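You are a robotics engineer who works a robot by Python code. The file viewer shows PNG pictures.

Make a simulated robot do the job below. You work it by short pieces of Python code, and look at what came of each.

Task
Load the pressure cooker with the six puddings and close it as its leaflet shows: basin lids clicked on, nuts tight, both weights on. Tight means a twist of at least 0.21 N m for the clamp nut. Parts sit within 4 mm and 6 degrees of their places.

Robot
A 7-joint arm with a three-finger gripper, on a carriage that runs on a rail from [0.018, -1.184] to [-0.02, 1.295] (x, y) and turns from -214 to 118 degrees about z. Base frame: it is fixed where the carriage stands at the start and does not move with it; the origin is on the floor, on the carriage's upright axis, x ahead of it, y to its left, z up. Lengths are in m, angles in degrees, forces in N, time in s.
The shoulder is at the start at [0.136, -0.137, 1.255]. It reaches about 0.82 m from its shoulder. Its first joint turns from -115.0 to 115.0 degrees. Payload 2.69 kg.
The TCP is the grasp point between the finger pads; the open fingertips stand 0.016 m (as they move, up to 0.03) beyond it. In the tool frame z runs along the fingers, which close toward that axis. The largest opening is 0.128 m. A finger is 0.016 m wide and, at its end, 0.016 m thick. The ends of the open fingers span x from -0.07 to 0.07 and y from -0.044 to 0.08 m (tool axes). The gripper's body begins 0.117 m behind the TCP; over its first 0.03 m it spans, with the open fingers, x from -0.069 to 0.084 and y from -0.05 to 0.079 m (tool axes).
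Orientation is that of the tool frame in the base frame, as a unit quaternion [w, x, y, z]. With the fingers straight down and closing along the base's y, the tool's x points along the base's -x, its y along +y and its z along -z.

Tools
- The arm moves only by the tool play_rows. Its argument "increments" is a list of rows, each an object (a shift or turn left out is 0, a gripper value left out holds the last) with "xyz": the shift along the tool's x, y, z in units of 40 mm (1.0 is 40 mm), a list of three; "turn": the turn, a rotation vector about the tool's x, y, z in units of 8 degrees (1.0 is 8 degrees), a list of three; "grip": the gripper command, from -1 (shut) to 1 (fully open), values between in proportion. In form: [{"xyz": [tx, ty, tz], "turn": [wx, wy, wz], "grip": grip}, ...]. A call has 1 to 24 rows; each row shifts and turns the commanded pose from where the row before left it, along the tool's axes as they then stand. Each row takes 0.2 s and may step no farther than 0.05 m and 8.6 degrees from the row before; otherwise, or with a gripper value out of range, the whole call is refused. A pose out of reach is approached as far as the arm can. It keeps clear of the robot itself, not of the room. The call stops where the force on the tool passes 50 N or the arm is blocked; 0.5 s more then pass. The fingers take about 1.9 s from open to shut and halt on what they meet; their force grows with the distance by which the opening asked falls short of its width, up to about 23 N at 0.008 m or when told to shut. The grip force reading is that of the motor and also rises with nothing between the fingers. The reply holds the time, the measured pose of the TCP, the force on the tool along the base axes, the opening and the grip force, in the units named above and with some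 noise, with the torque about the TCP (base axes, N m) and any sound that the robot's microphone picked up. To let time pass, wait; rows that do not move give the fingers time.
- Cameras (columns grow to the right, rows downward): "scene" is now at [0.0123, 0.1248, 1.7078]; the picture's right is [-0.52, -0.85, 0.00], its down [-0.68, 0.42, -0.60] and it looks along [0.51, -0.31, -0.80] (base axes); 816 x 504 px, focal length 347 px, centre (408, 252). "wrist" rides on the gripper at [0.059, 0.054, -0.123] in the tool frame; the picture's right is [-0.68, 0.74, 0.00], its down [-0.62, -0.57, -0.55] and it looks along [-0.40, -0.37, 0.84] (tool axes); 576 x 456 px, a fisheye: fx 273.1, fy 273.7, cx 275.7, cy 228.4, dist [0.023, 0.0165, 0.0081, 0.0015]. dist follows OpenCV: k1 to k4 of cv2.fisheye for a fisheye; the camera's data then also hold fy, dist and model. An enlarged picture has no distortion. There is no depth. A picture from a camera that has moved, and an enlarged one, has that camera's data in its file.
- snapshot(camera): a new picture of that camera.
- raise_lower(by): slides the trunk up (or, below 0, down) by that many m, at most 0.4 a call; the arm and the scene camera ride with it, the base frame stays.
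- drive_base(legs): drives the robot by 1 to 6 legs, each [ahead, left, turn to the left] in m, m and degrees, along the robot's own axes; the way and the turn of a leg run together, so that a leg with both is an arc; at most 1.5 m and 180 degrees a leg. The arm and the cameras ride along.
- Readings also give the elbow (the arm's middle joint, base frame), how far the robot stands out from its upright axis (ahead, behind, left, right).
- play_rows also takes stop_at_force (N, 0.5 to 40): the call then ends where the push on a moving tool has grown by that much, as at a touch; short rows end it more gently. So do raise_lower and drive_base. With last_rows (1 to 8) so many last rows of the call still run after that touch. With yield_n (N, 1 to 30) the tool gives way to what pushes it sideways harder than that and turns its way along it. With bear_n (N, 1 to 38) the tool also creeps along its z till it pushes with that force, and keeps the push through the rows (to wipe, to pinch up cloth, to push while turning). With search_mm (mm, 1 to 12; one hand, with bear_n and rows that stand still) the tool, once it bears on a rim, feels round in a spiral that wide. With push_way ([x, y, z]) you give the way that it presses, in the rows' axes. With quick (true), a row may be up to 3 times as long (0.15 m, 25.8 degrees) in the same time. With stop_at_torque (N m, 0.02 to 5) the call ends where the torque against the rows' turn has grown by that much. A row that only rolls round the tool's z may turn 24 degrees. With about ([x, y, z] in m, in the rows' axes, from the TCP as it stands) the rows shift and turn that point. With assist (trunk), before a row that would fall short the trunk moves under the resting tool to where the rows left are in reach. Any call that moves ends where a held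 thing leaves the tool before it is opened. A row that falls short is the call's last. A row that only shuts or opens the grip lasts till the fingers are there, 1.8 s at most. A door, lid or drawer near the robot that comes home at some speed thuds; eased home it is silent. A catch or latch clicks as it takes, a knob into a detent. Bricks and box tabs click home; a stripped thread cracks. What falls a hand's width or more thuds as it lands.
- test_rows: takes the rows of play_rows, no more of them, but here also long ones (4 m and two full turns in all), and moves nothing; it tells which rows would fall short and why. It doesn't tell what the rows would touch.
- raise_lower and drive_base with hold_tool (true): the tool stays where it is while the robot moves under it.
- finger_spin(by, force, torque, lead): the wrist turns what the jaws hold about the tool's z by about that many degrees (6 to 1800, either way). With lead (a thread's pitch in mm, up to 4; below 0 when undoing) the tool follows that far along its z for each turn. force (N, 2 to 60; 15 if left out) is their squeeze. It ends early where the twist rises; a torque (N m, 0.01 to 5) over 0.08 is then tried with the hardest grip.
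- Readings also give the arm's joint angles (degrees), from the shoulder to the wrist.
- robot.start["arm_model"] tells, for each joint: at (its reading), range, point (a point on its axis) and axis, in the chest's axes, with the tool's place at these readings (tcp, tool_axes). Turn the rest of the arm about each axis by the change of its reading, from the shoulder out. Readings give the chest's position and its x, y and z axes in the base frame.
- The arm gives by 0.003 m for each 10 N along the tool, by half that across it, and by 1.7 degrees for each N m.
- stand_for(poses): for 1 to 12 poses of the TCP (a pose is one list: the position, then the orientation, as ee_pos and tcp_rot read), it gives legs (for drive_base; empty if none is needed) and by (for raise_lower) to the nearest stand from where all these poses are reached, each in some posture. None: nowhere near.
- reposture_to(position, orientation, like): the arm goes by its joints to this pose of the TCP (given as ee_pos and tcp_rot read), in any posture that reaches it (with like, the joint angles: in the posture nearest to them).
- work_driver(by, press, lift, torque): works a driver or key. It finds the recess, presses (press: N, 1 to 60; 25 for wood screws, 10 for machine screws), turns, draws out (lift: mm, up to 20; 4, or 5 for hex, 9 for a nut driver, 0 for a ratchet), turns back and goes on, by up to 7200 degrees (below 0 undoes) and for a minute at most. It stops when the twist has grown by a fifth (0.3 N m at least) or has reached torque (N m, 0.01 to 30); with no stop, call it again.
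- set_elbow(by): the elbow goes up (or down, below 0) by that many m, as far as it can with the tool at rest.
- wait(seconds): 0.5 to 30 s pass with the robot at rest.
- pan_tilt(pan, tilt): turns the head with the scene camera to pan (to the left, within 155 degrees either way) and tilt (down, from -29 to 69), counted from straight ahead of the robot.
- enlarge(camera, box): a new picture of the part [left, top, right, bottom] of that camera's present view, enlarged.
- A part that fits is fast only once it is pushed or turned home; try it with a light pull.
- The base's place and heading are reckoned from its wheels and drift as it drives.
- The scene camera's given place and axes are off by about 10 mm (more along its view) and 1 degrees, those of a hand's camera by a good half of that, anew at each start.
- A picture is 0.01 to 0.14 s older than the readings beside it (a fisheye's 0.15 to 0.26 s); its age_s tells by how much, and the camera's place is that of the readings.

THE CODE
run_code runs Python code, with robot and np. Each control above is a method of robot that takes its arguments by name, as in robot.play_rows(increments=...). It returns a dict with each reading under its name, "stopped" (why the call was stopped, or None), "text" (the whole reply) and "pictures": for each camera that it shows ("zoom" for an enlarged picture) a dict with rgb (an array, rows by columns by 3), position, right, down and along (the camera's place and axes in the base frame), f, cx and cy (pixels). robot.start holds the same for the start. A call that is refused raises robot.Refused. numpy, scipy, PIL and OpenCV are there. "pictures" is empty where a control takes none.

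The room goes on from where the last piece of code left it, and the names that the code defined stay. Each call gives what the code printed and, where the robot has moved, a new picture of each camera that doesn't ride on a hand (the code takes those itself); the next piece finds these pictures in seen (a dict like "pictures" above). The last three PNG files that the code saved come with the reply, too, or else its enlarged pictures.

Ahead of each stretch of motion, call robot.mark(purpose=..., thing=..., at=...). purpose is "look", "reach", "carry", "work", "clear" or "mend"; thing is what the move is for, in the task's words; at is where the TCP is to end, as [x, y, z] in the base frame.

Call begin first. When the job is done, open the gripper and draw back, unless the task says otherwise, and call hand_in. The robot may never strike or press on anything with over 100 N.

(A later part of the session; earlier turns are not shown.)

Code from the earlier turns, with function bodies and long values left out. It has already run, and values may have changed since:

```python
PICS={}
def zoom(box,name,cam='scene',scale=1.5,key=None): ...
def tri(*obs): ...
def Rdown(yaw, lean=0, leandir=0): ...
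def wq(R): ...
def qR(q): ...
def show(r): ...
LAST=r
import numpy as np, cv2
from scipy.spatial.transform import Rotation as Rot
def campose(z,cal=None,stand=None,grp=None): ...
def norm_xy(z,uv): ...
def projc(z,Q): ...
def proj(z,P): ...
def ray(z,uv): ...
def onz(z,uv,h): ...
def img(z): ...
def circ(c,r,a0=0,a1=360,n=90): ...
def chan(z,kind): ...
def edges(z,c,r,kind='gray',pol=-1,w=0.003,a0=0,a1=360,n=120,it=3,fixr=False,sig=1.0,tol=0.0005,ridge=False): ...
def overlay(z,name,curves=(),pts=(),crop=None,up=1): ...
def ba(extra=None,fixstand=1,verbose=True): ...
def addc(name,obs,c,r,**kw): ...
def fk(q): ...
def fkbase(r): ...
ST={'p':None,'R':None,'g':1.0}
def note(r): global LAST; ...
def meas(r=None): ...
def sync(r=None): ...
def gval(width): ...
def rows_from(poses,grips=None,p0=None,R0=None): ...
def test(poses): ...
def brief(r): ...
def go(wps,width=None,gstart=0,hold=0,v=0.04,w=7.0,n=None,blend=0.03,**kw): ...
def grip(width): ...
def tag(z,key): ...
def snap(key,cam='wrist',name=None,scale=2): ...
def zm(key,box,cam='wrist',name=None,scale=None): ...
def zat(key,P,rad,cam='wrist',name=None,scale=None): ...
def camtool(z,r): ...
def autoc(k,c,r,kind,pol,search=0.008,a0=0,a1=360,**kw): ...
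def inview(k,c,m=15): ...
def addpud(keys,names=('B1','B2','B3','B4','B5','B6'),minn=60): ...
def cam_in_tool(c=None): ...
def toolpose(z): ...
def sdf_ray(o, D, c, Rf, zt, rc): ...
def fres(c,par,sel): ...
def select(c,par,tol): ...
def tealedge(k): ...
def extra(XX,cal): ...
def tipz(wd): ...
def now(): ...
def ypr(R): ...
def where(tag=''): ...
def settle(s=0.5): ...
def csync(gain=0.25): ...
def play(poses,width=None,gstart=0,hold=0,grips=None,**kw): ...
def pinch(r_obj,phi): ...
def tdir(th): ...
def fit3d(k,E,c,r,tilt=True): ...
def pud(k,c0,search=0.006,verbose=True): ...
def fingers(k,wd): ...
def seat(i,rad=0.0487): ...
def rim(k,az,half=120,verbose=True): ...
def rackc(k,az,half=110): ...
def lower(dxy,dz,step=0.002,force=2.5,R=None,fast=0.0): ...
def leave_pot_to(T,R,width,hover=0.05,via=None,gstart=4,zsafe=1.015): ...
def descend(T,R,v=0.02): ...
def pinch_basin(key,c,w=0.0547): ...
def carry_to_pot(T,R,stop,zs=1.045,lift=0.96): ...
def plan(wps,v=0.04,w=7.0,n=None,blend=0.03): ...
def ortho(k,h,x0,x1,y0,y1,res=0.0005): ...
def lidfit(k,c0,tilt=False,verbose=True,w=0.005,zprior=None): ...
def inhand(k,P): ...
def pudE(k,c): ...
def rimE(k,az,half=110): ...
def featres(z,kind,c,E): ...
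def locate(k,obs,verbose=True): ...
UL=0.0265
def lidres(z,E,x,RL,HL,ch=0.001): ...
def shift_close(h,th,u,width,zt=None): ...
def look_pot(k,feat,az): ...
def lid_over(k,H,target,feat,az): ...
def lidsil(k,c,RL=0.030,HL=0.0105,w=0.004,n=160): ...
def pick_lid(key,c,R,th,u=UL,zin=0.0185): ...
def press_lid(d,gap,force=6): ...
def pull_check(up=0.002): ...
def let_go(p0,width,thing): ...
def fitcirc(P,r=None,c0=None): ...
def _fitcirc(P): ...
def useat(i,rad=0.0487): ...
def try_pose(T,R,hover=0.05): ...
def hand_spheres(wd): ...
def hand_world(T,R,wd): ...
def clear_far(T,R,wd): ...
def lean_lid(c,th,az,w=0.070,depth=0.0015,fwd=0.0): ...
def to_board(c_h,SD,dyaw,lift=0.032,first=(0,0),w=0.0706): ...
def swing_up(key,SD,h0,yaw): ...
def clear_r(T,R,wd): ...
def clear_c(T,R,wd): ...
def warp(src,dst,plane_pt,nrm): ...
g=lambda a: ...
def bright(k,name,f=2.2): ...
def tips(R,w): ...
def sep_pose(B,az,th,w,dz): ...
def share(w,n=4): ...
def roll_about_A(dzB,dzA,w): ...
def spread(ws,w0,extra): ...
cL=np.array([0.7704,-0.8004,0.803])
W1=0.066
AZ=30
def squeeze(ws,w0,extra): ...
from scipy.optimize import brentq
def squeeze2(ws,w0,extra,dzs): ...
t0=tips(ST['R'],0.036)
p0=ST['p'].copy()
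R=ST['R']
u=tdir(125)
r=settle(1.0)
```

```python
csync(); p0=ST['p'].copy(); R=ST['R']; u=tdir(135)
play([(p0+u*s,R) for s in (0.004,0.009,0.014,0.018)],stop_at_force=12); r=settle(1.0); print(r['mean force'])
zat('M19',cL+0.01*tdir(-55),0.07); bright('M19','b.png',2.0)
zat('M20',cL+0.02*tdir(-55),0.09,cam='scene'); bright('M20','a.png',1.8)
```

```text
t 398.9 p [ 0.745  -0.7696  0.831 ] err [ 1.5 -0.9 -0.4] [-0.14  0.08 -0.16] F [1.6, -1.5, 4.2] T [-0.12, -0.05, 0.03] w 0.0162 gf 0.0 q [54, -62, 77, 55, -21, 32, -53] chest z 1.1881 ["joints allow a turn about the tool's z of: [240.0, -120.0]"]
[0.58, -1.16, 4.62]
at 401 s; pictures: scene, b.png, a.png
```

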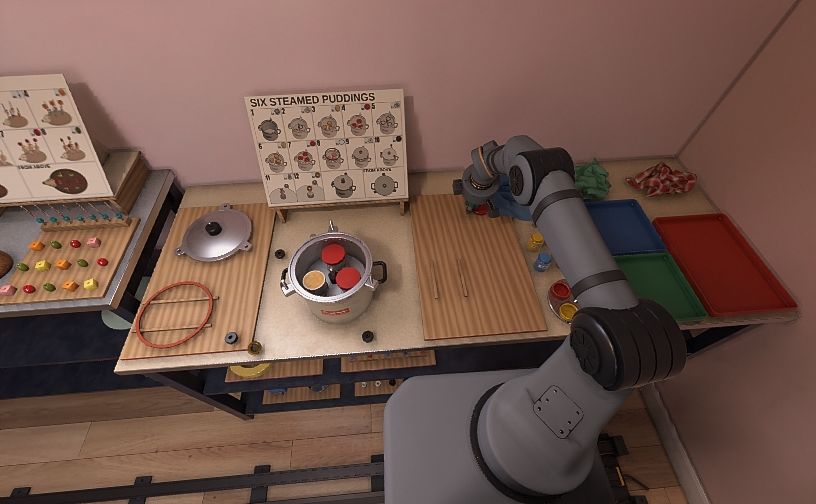

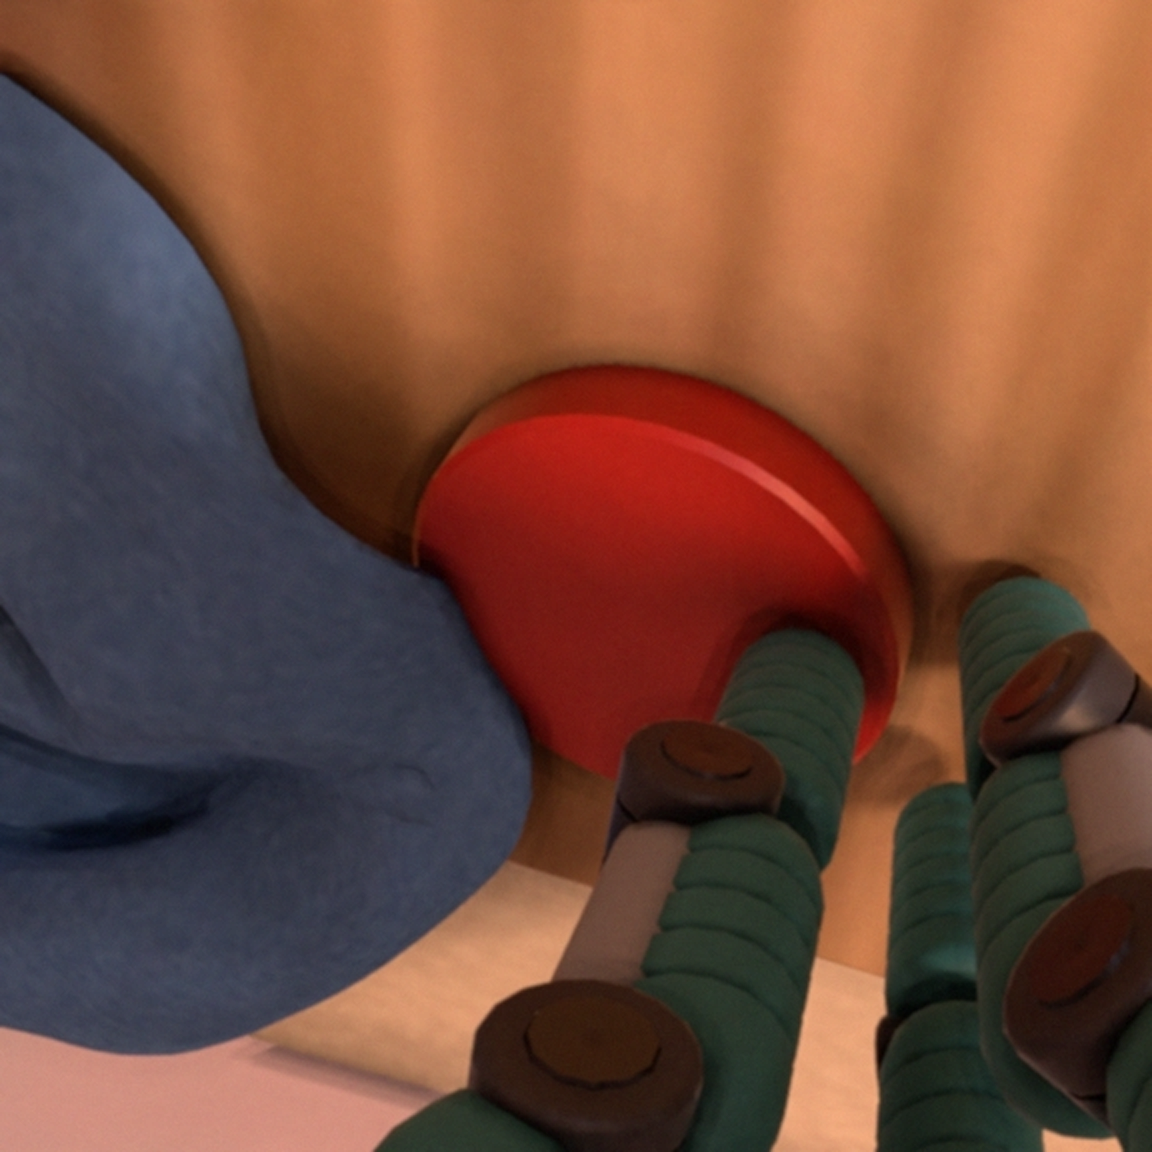

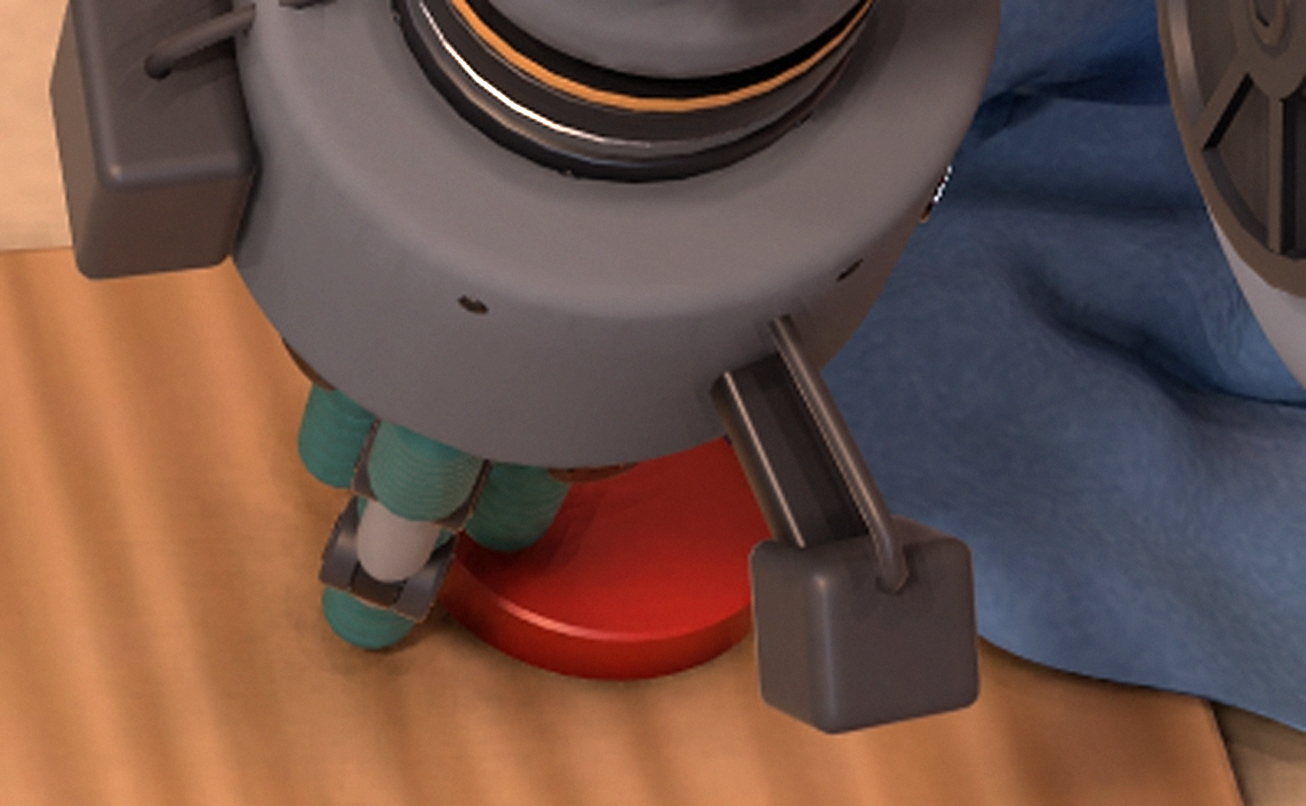

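```python
csync(); p0=ST['p'].copy(); R=ST['R']; u=tdir(150)
play([(p0+u*s,R) for s in (0.004,0.009,0.014,0.018)],stop_at_force=12); r=settle(1.0); print(r['mean force'])
zat('M21',cL+np.array([-0.005,0,0]),0.07); bright('M21','b.png',2.0)
zat('M22',cL+0.02*tdir(-55),0.09,cam='scene'); bright('M22','a.png',1.8)
```

```text
t 402.9 p [ 0.7293 -0.7615  0.8309] err [ 1.5 -1.3  0.7] [-0.15 -0.11 -0.26] F [0.8, -1.2, 4.1] T [-0.09, -0.03, 0.01] w 0.0162 gf 0.3 q [58, -67, 76, 58, -22, 30, -48] chest z 1.1881 ["joints allow a turn about the tool's z of: [240.0, -130.0]"]
[1.27, -0.64, 4.37]
at 404 s; pictures: scene, b.png, a.png
```

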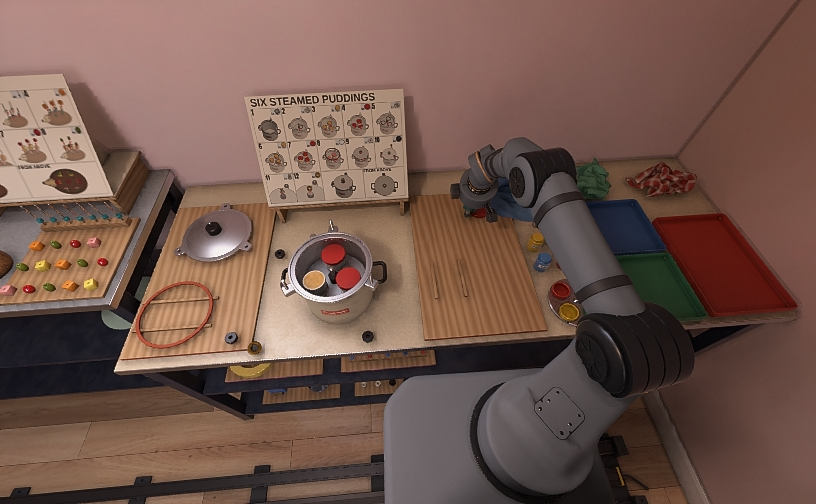

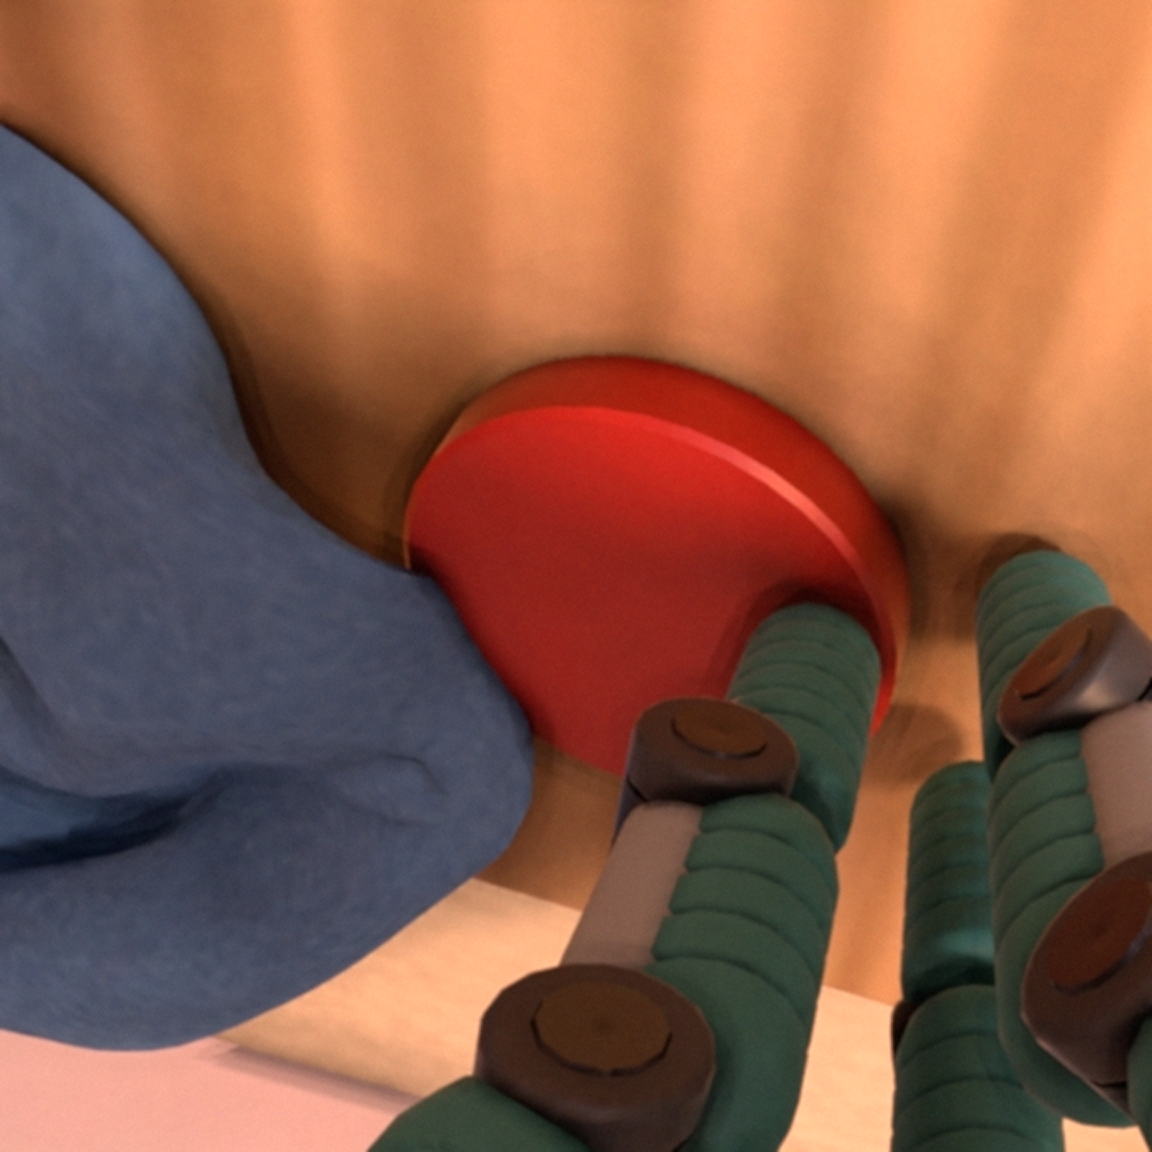

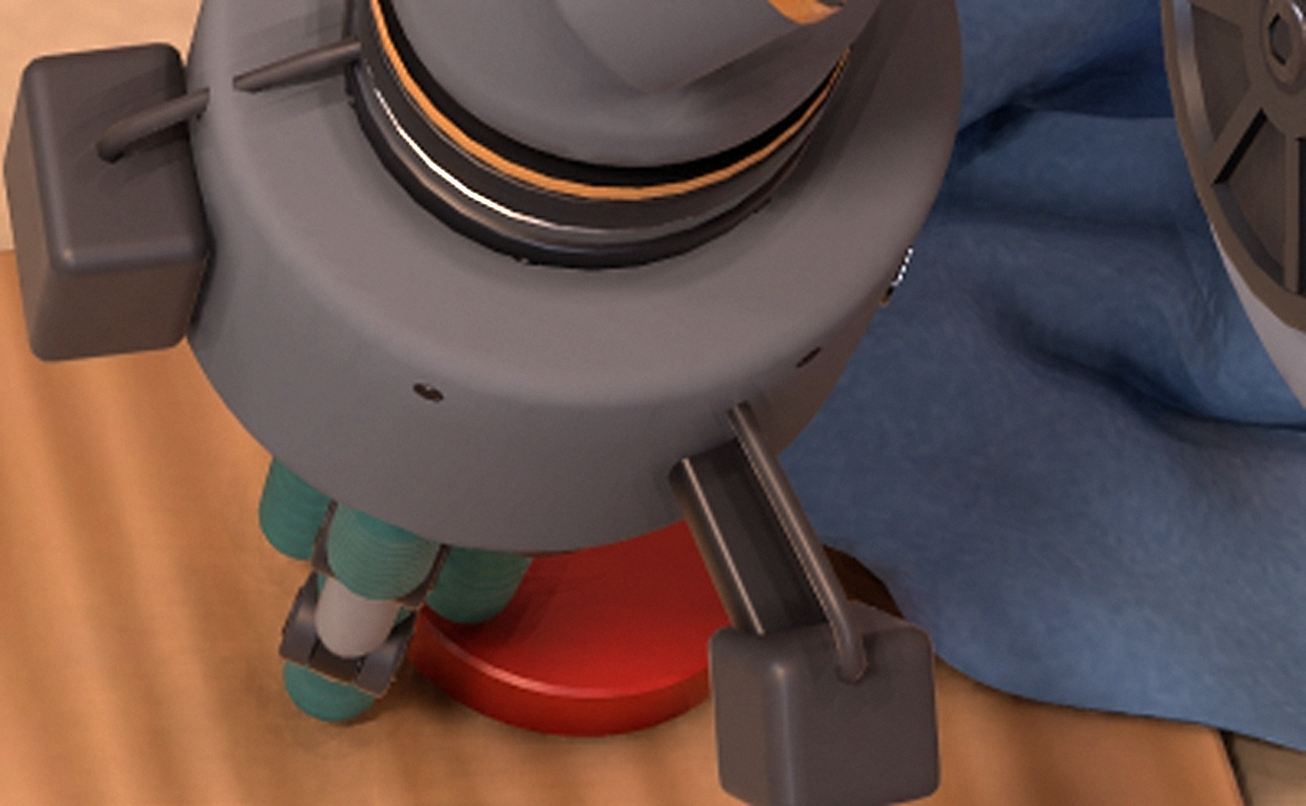

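```python
zat('SL1',np.array([0.51,-0.667,0.80]),0.08,cam='scene',name='a.png')
print([k for k in PICS if not k.startswith(('M','L2'))][-140:])
```

```text
['s0b', 's0c', 's0h', 's0', 'w0', 's1', 's1a', 's1b', 's1c', 's1d', 's1e', 'w1', 's1f', 's1g', 's1h', 'w2', 'tmp', 'w2a', 'w2b', 's2a', 'w3', 'w3a', 'w3b', 'w3c', 'w3d', 's3a', 's3b', 's3c', '_now', '_wrist', 'w4a', 'w4b', 'w5b', 'w6', 'w6a', 's6a', 'w7a', 'w8a', 'w9a', 'w10a', 'w11a', 'w12a', 'w13a', 'w14a', 'w15a', 'w16a', 'w17a', 'w18a', 'w19a', 'w20a', 'w21a', 'w22a', 'w22L5', 'w22L6', 'w23a', 'w24a', 'w25a', 'w26a', 'w27a', 's27a', 'w28a', 'w29a', 'w30a', 'w31a', 'w32a', 'w33a', 'w34a', 'w35a', 'w36a', 'w37a', 'w37b', 'w38a', 'w39a', 'w40a', 'w41a', 'w42a', 'w43a', 'w43b', 'w44a', 'w45a', 'w46a', 'w47a', 'w48a', 'w48b', 'w49a', 'w50a', 'w50b', 's50a', 'w51a', 'w52a', 'w53a', 'w54a', 'w54b', 'w55a', 'w56a', 'w57a', 'w58a', 'w59a', 'w59b', 'w60a', 'w61a', 'w62a', 'w63a', 's63a', 's_now', 'B1a', 'B1az', 'L1a', 'B1b', 'B1bz', 'B1c', 'B1d', 'B1e', 'B1f', 'B1g', 'B1h', 'B1hz', 'B1i', 'B1j', 'L3a', 'L3az', 'L3b', 'L3c', 'L3d', 'L3e', 'L3f', 'L1b', 'L1bz', 'L1c', 'L1d', 'L1e', 'L1f', 'L1g', 'L1h', 'L1i', 'L1j', 'L1k', 'L1l', '_scene', 'SL1']
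at 404 s; pictures: a.png
```

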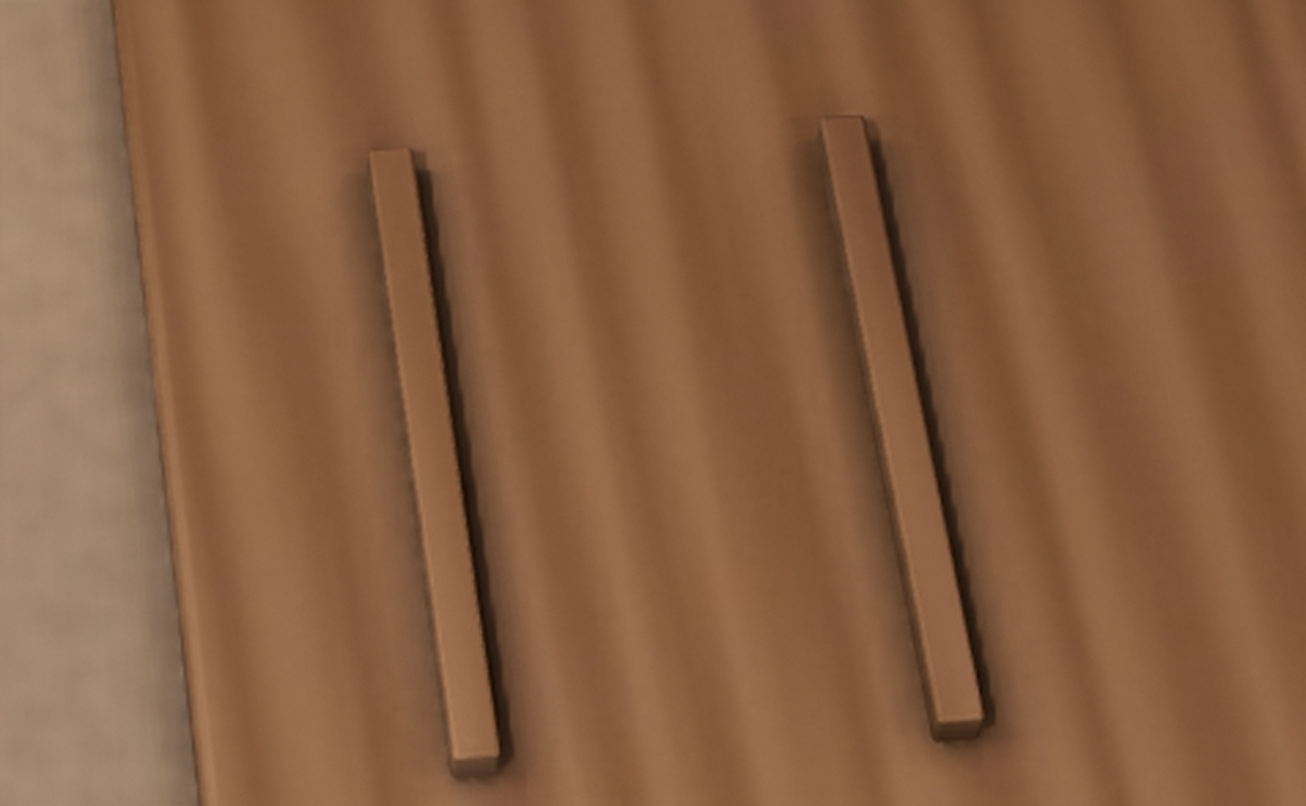

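```python
for h_ in (0.800,0.803,0.806):
    print(h_,[onz('SL1',uv,h_)[:2].round(4).tolist() for uv in [(370,151),(410,149),(821,118),(863,116),(451,758),(498,756),(935,723),(983,719)]])
print([onz('SL1',uv,0.792)[:2].round(4).tolist() for uv in [(453,777),(497,773),(934,740),(979,737)]])
```

```text
0.8 [[0.5614, -0.6225], [0.5613, -0.6295], [0.5629, -0.7023], [0.5628, -0.7098], [0.4422, -0.6238], [0.4421, -0.6315], [0.4433, -0.7036], [0.4435, -0.7116]]
0.803 [[0.5594, -0.6222], [0.5594, -0.6292], [0.5609, -0.7017], [0.5609, -0.7091], [0.4407, -0.6234], [0.4405, -0.6311], [0.4417, -0.703], [0.4419, -0.711]]
0.806 [[0.5575, -0.6218], [0.5574, -0.6288], [0.559, -0.7011], [0.5589, -0.7085], [0.4391, -0.6231], [0.439, -0.6307], [0.4402, -0.7024], [0.4404, -0.7103]]
[[0.4428, -0.6246], [0.443, -0.6319], [0.4442, -0.7047], [0.4443, -0.7122]]
at 404 s; pictures: none, as the robot has not moved
```

```python
E_=np.array([(405,535),(440,452),(500,415),(580,406),(680,425),(780,475),(850,555),(890,650),(880,725),(620,770),(535,735)],float)
cL=fit3d('M21',E_,np.array([0.745,-0.778,0.803]),0.030,False)[0]; print(cL); cL[2]=0.803
csync(); p0=ST['p'].copy(); R0=ST['R']
Ru=Rdown(48); Tu=cL-Ru.apply(tdir(-90)*UL)+[0,0,0.0193]
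print(np.linalg.norm(Tu+[0,0,0.28]-[0.0705,-0.694,1.188]))
p=[(p0+[0,0,0.004],R0)]; ST0=dict(ST); ST['p']=p[-1][0]
p+=plan([(p0+[0,0,0.028],R0),(Tu+[0,0,0.04],Ru)],v=0.02,blend=0.008); ST.update(ST0)
t=test(p+[(Tu,Ru)]); print(len(p),t); assert t.startswith('every')
robot.mark(purpose='mend',thing='last basin lid: take it to the slat',at=Tu.tolist())
play(p,width=0.086,gstart=2,hold=1); settle(); where()
zat('N1',cL+0.01*tdir(-45),0.08); bright('N1','b.png',1.6); c,t,E=lidfit('N1',cL,tilt=True)
zat('N2',np.array([0.78,-0.88,0.80]),0.2,cam='scene',name='a.png')
```

```text
[ 0.7462 -0.7974  0.802 ]
0.6671154345730125
8 every row is in reach
t 405.9 p [ 0.7263 -0.7795  0.8601] err [-0.2  0.2 -2.2] [0.42 0.19 0.26] F [0.1, 1.7, -1.1] T [-0.07, 0.01, -0.02] w 0.0855 gf 0.0 q [24, -22, 79, 36, -21, 77, -73] chest z 1.1881 ["joints allow a turn about the tool's z of: [250.0, -100.0]"]
 cam pose [ 0.7273 -0.7786  0.861 ] yaw,lean x,y [48.24 -0.04  0.19] err mm [ 0.8  1.1 -1.3] [0.19 0.04 0.24]
N1 lid [ 0.7466 -0.799   0.8029] tilt [-8.1 -0.4] 145 med 0.114
at 406 s; pictures: scene, b.png, a.png
```

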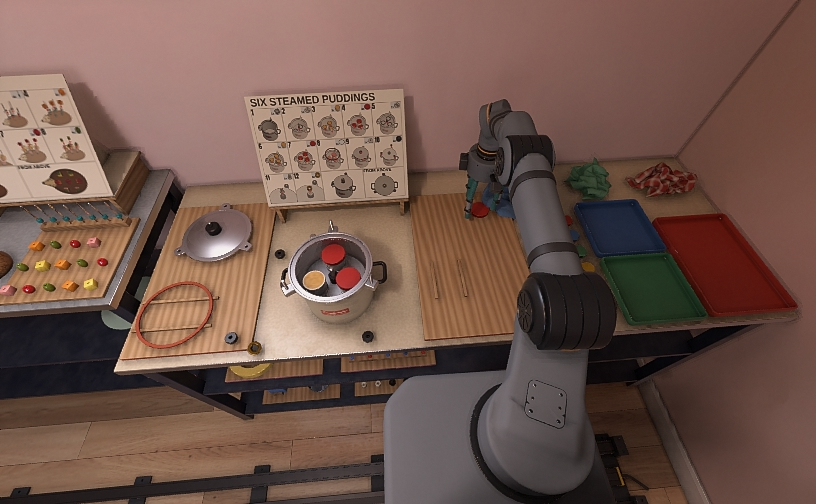

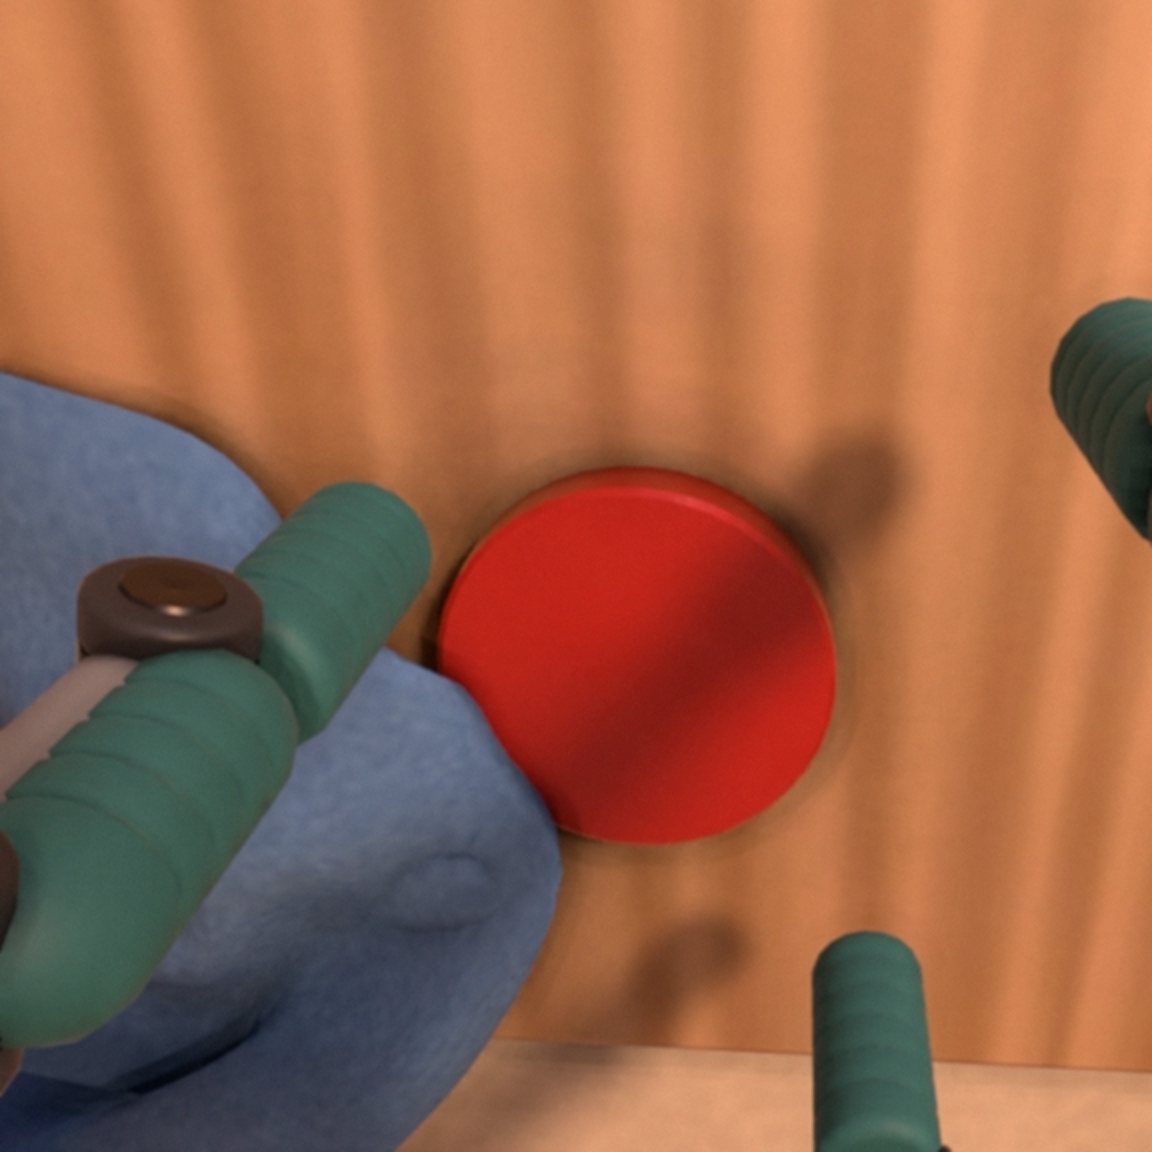

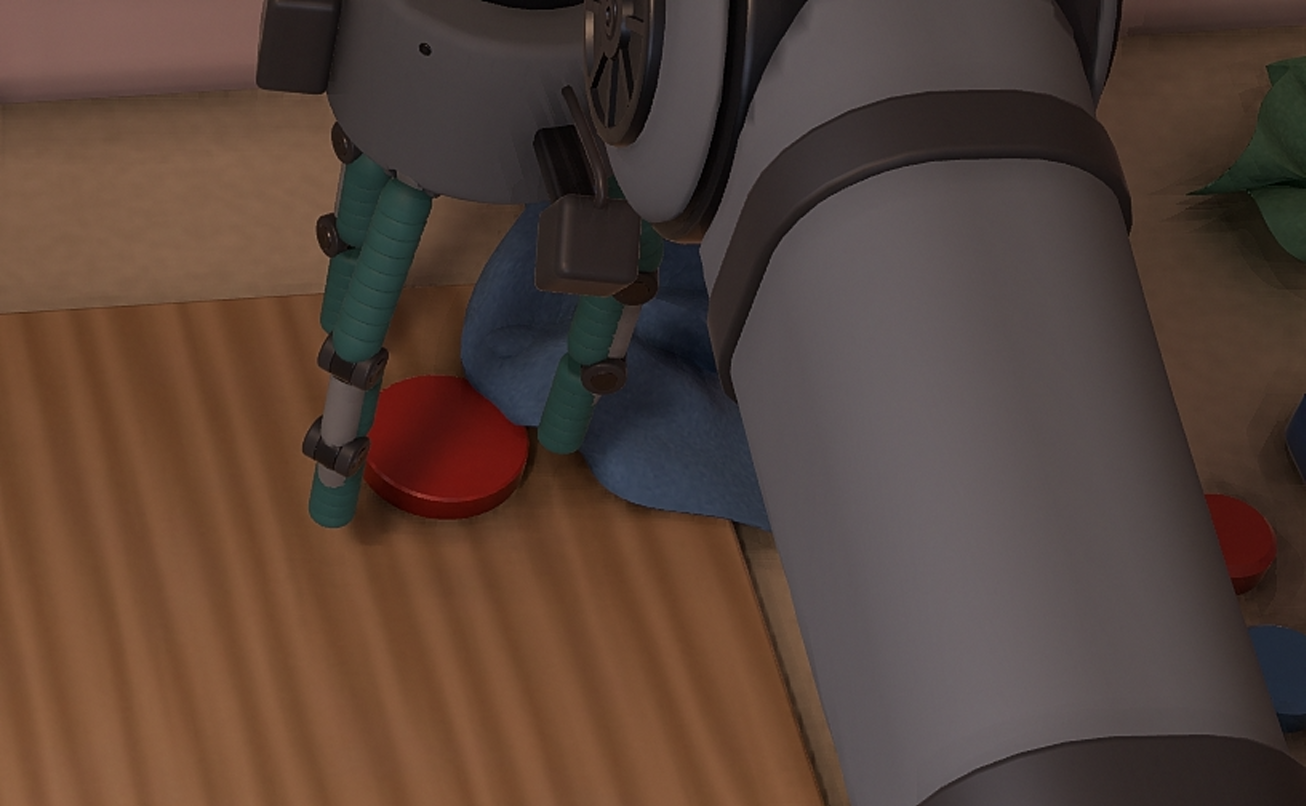

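```python
c,t,E=lidfit('N1',cL); c[2]=0.803
H=pick_lid('N3',c,Ru,-90)
```

```text
N1 lid [ 0.7487 -0.7994  0.8038] tilt [0. 0.] 135 med 0.069
t 407.6 p [ 0.7284 -0.7834  0.8237] err [-0.6 -1.7  1.6] [0.31 0.14 0.41] F [-0.2, -0.6, -0.7] T [-0.01, 0.01, 0.02] w 0.0855 gf 0.1 q [21, -17, 86, 31, -21, 75, -73] chest z 1.1881 ["joints allow a turn about the tool's z of: [250.0, -100.0]"]
N3a lid [ 0.7476 -0.7999  0.8037] tilt [0. 0.] 133 med 0.075
u,v,z 0.02647654281685259 -0.0004097054137464501 0.01863140956743295
shift [-0.4  0.   0. ]
t 413.2 p [ 0.7285 -0.7835  0.8239] err [ 1.  -0.9  1.5] [ 0.2 -0.  -0.3] F [-0.1, 0.4, 0.5] T [0.0, -0.02, 0.03] w 0.0691 gf 13.3 q [21, -17, 85, 31, -21, 75, -73] chest z 1.1881 ['mean force: [0.05, 0.2, 0.02]', "joints allow a turn about the tool's z of: [250.0, -100.0]"]
w 0.0691 gf 13.2 [-0.5, -0.5, 0.4]
N3b lid [ 0.7475 -0.7996  0.8036] tilt [-0.  0.] 101 med 0.06
u,v,z 0.026243462388443356 -0.000302460150195534 0.018904914339628015 third 0.06879346238844336
N3b lid [ 0.7476 -0.7995  0.8035] tilt [-0.1  0.8] 101 med 0.054
at 414 s; pictures: scene, b.png
```

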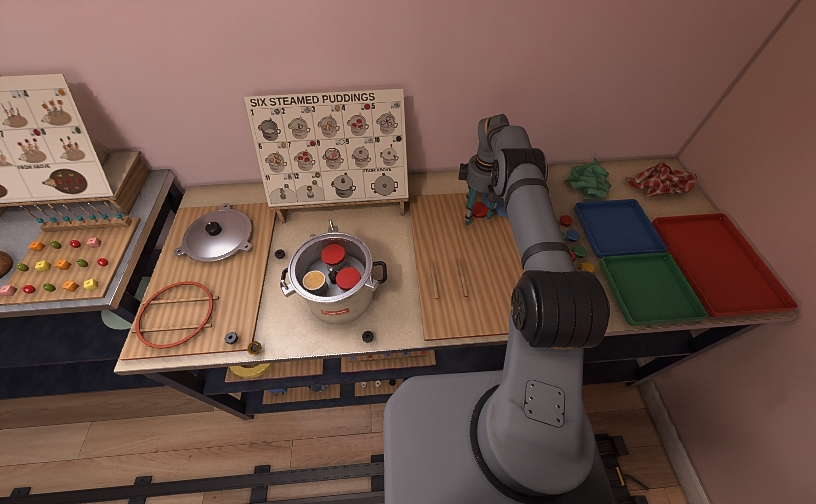

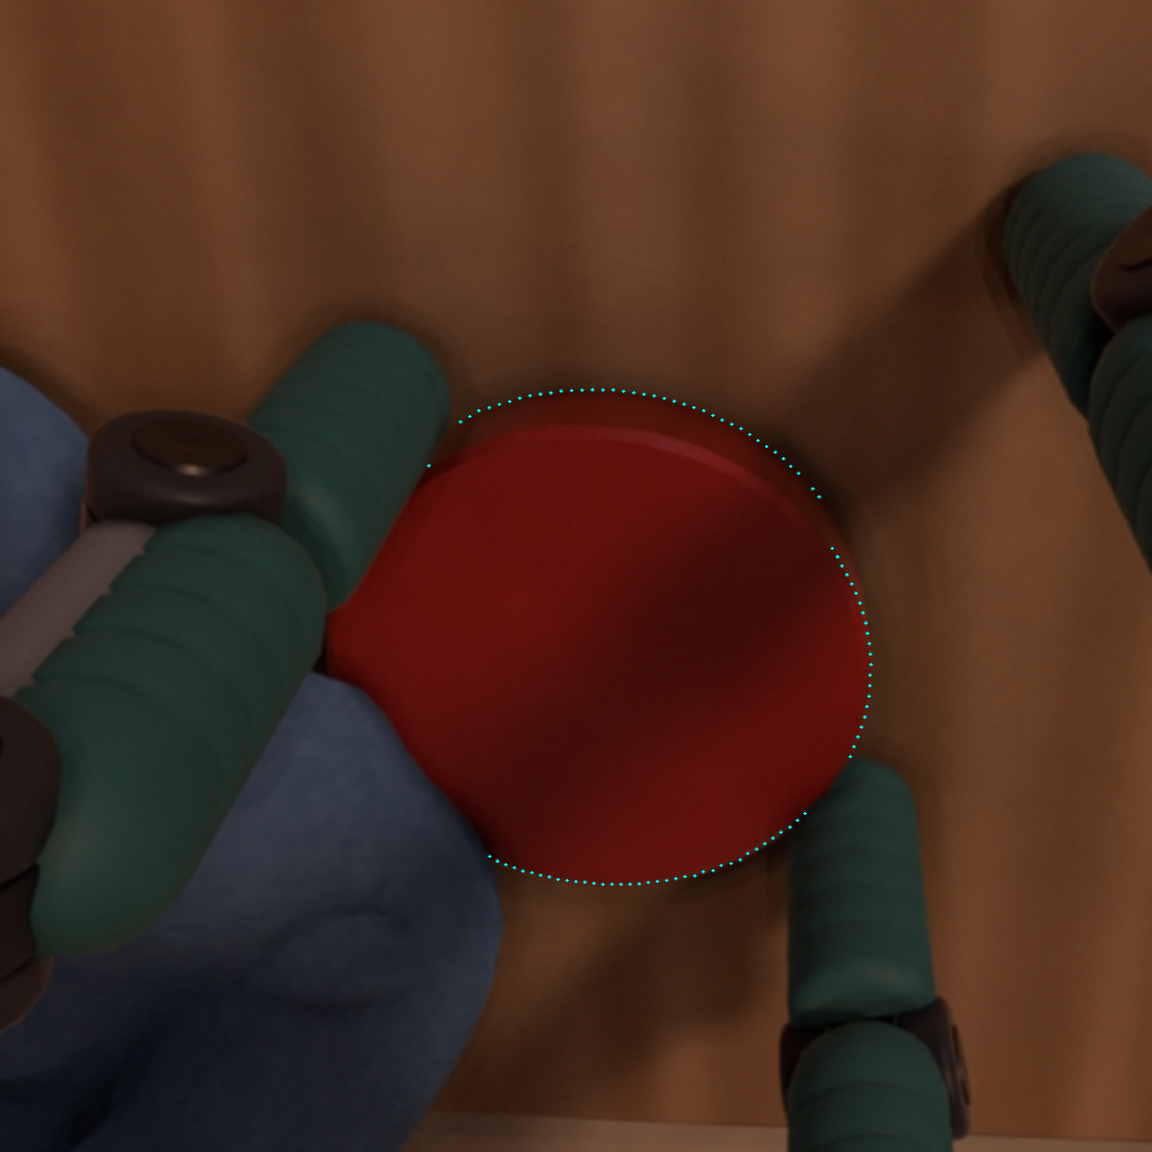

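```python
csync(); p0=ST['p'].copy(); R0=ST['R']; c0=p0+R0.apply(H)
Rh=Rdown(65); ch=np.array([0.715,-0.765,0.905])
robot.mark(purpose='mend',thing='last basin lid: take it to the slat',at=(ch-Rh.apply(H)).tolist())
p=plan([(p0+[-0.005,0.004,0.05],R0),(ch-Rh.apply(H),Rh)],v=0.02,blend=0.015); t=test(p); print(len(p),t); assert t.startswith('every')
play(p); r=settle(2); print(r['mean force'])
zat('N4',ch+0.02*tdir(-40)-[0,0,0.02],0.08); bright('N4','b.png',1.6)
zat('N5',ch+0.04*tdir(-40)-[0,0,0.04],0.15,cam='scene'); bright('N5','a.png',1.4)
```

```text
8 every row is in reach
t 418.3 p [ 0.6914 -0.7538  0.9224] err [ 0.3  0.4 -1.5] [-0.1  -0.06  0.35] F [-0.6, 0.0, 0.6] T [-0.02, 0.03, 0.01] w 0.0691 gf 22.2 q [34, -38, 63, 56, -20, 71, -82] chest z 1.1881 ["joints allow a turn about the tool's z of: [250.0, -90.0]"]
[0.18, 0.11, -0.22]
at 422 s; pictures: scene, b.png, a.png
```

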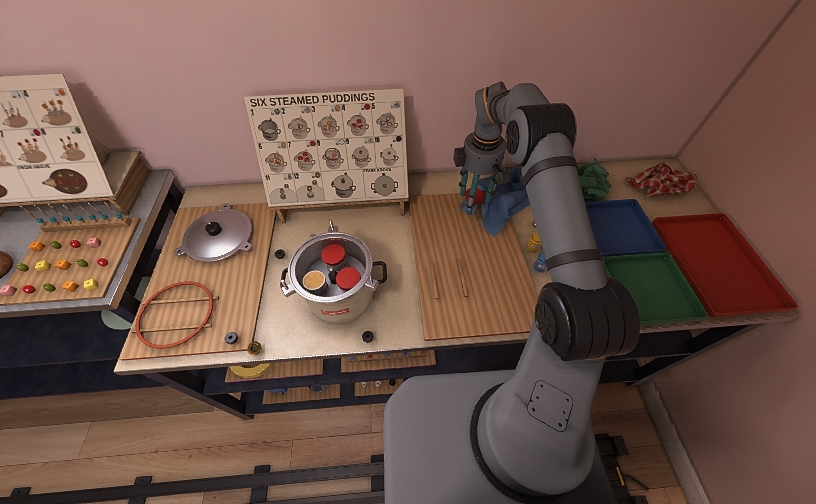

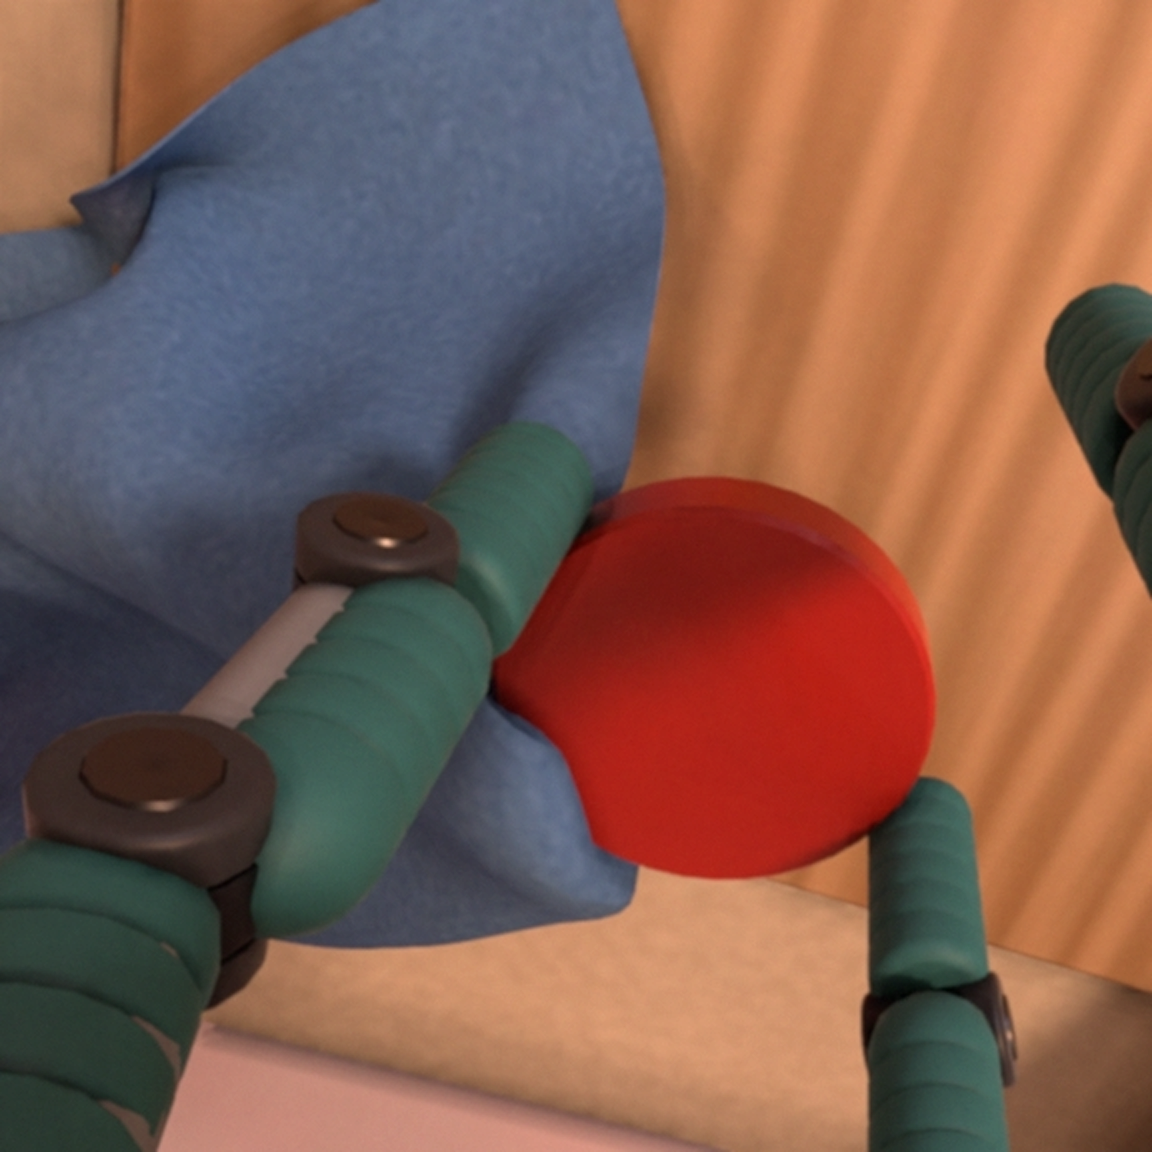

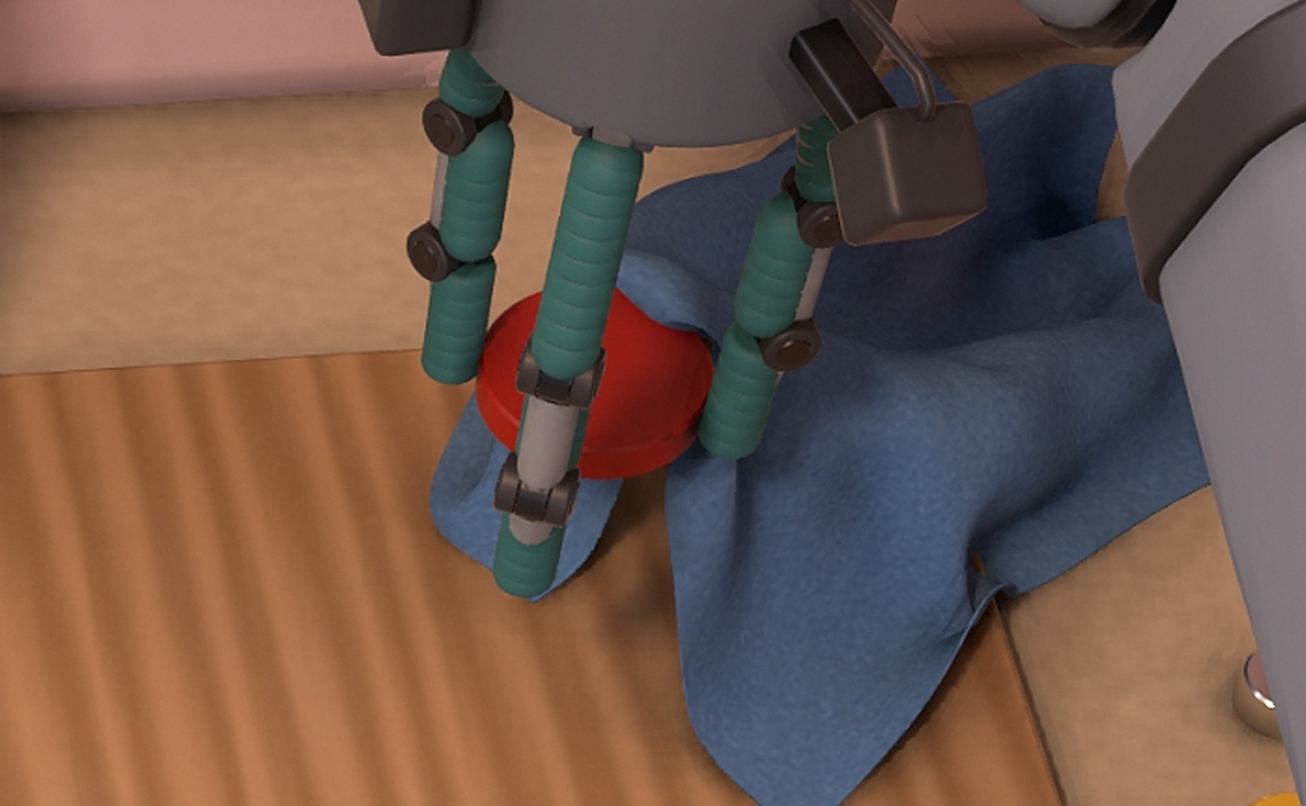

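```python
csync(); p0=ST['p'].copy(); R0=ST['R']
Rk=Rdown(104); ck=np.array([0.461,-0.7078,0.8115])
robot.mark(purpose='mend',thing='last basin lid: hook it over the slat end',at=(ck-Rk.apply(H)).tolist())
p=plan([(np.array([0.62,-0.712,0.850])-Rdown(92).apply(H),Rdown(92)),(ck+[0,0,0.018]-Rk.apply(H),Rk)],v=0.022,blend=0.03); t=test(p); print(len(p),t); assert t.startswith('every')
play(p); r=settle(1); where()
zat('N6',ck,0.08); bright('N6','b.png',1.4); c,t,E=lidfit('N6',ck+[0,0,0.018],tilt=True); print(inhand('N6',c),H)
zat('N7',np.array([0.58,-0.76,0.80]),0.22,cam='scene'); bright('N7','a.png',1.3)
```

```text
14 every row is in reach
t 427.1 p [ 0.4375 -0.7161  0.8504] err [ 1.9 -1.7  2. ] [-0.04  0.32 -0.1 ] F [0.7, 0.0, 0.2] T [0.0, -0.01, -0.01] w 0.0691 gf 13.5 q [67, -89, 50, 116, -4, 17, -87] chest z 1.1881 ["joints allow a turn about the tool's z of: [260.0, -80.0]"]
 cam pose [ 0.4371 -0.7149  0.851 ] yaw,lean x,y [-256.3    -0.31    0.05] err mm [ 1.5 -0.4  2.6] [ 0.05  0.31 -0.3 ]
N6 lid [ 0.4624 -0.7083  0.8318] tilt [-1.   0.8] 100 med 0.057
[-0.0004 -0.0263  0.019 ] [-0.0003 -0.0262  0.0189]
at 430 s; pictures: scene, b.png, a.png
```

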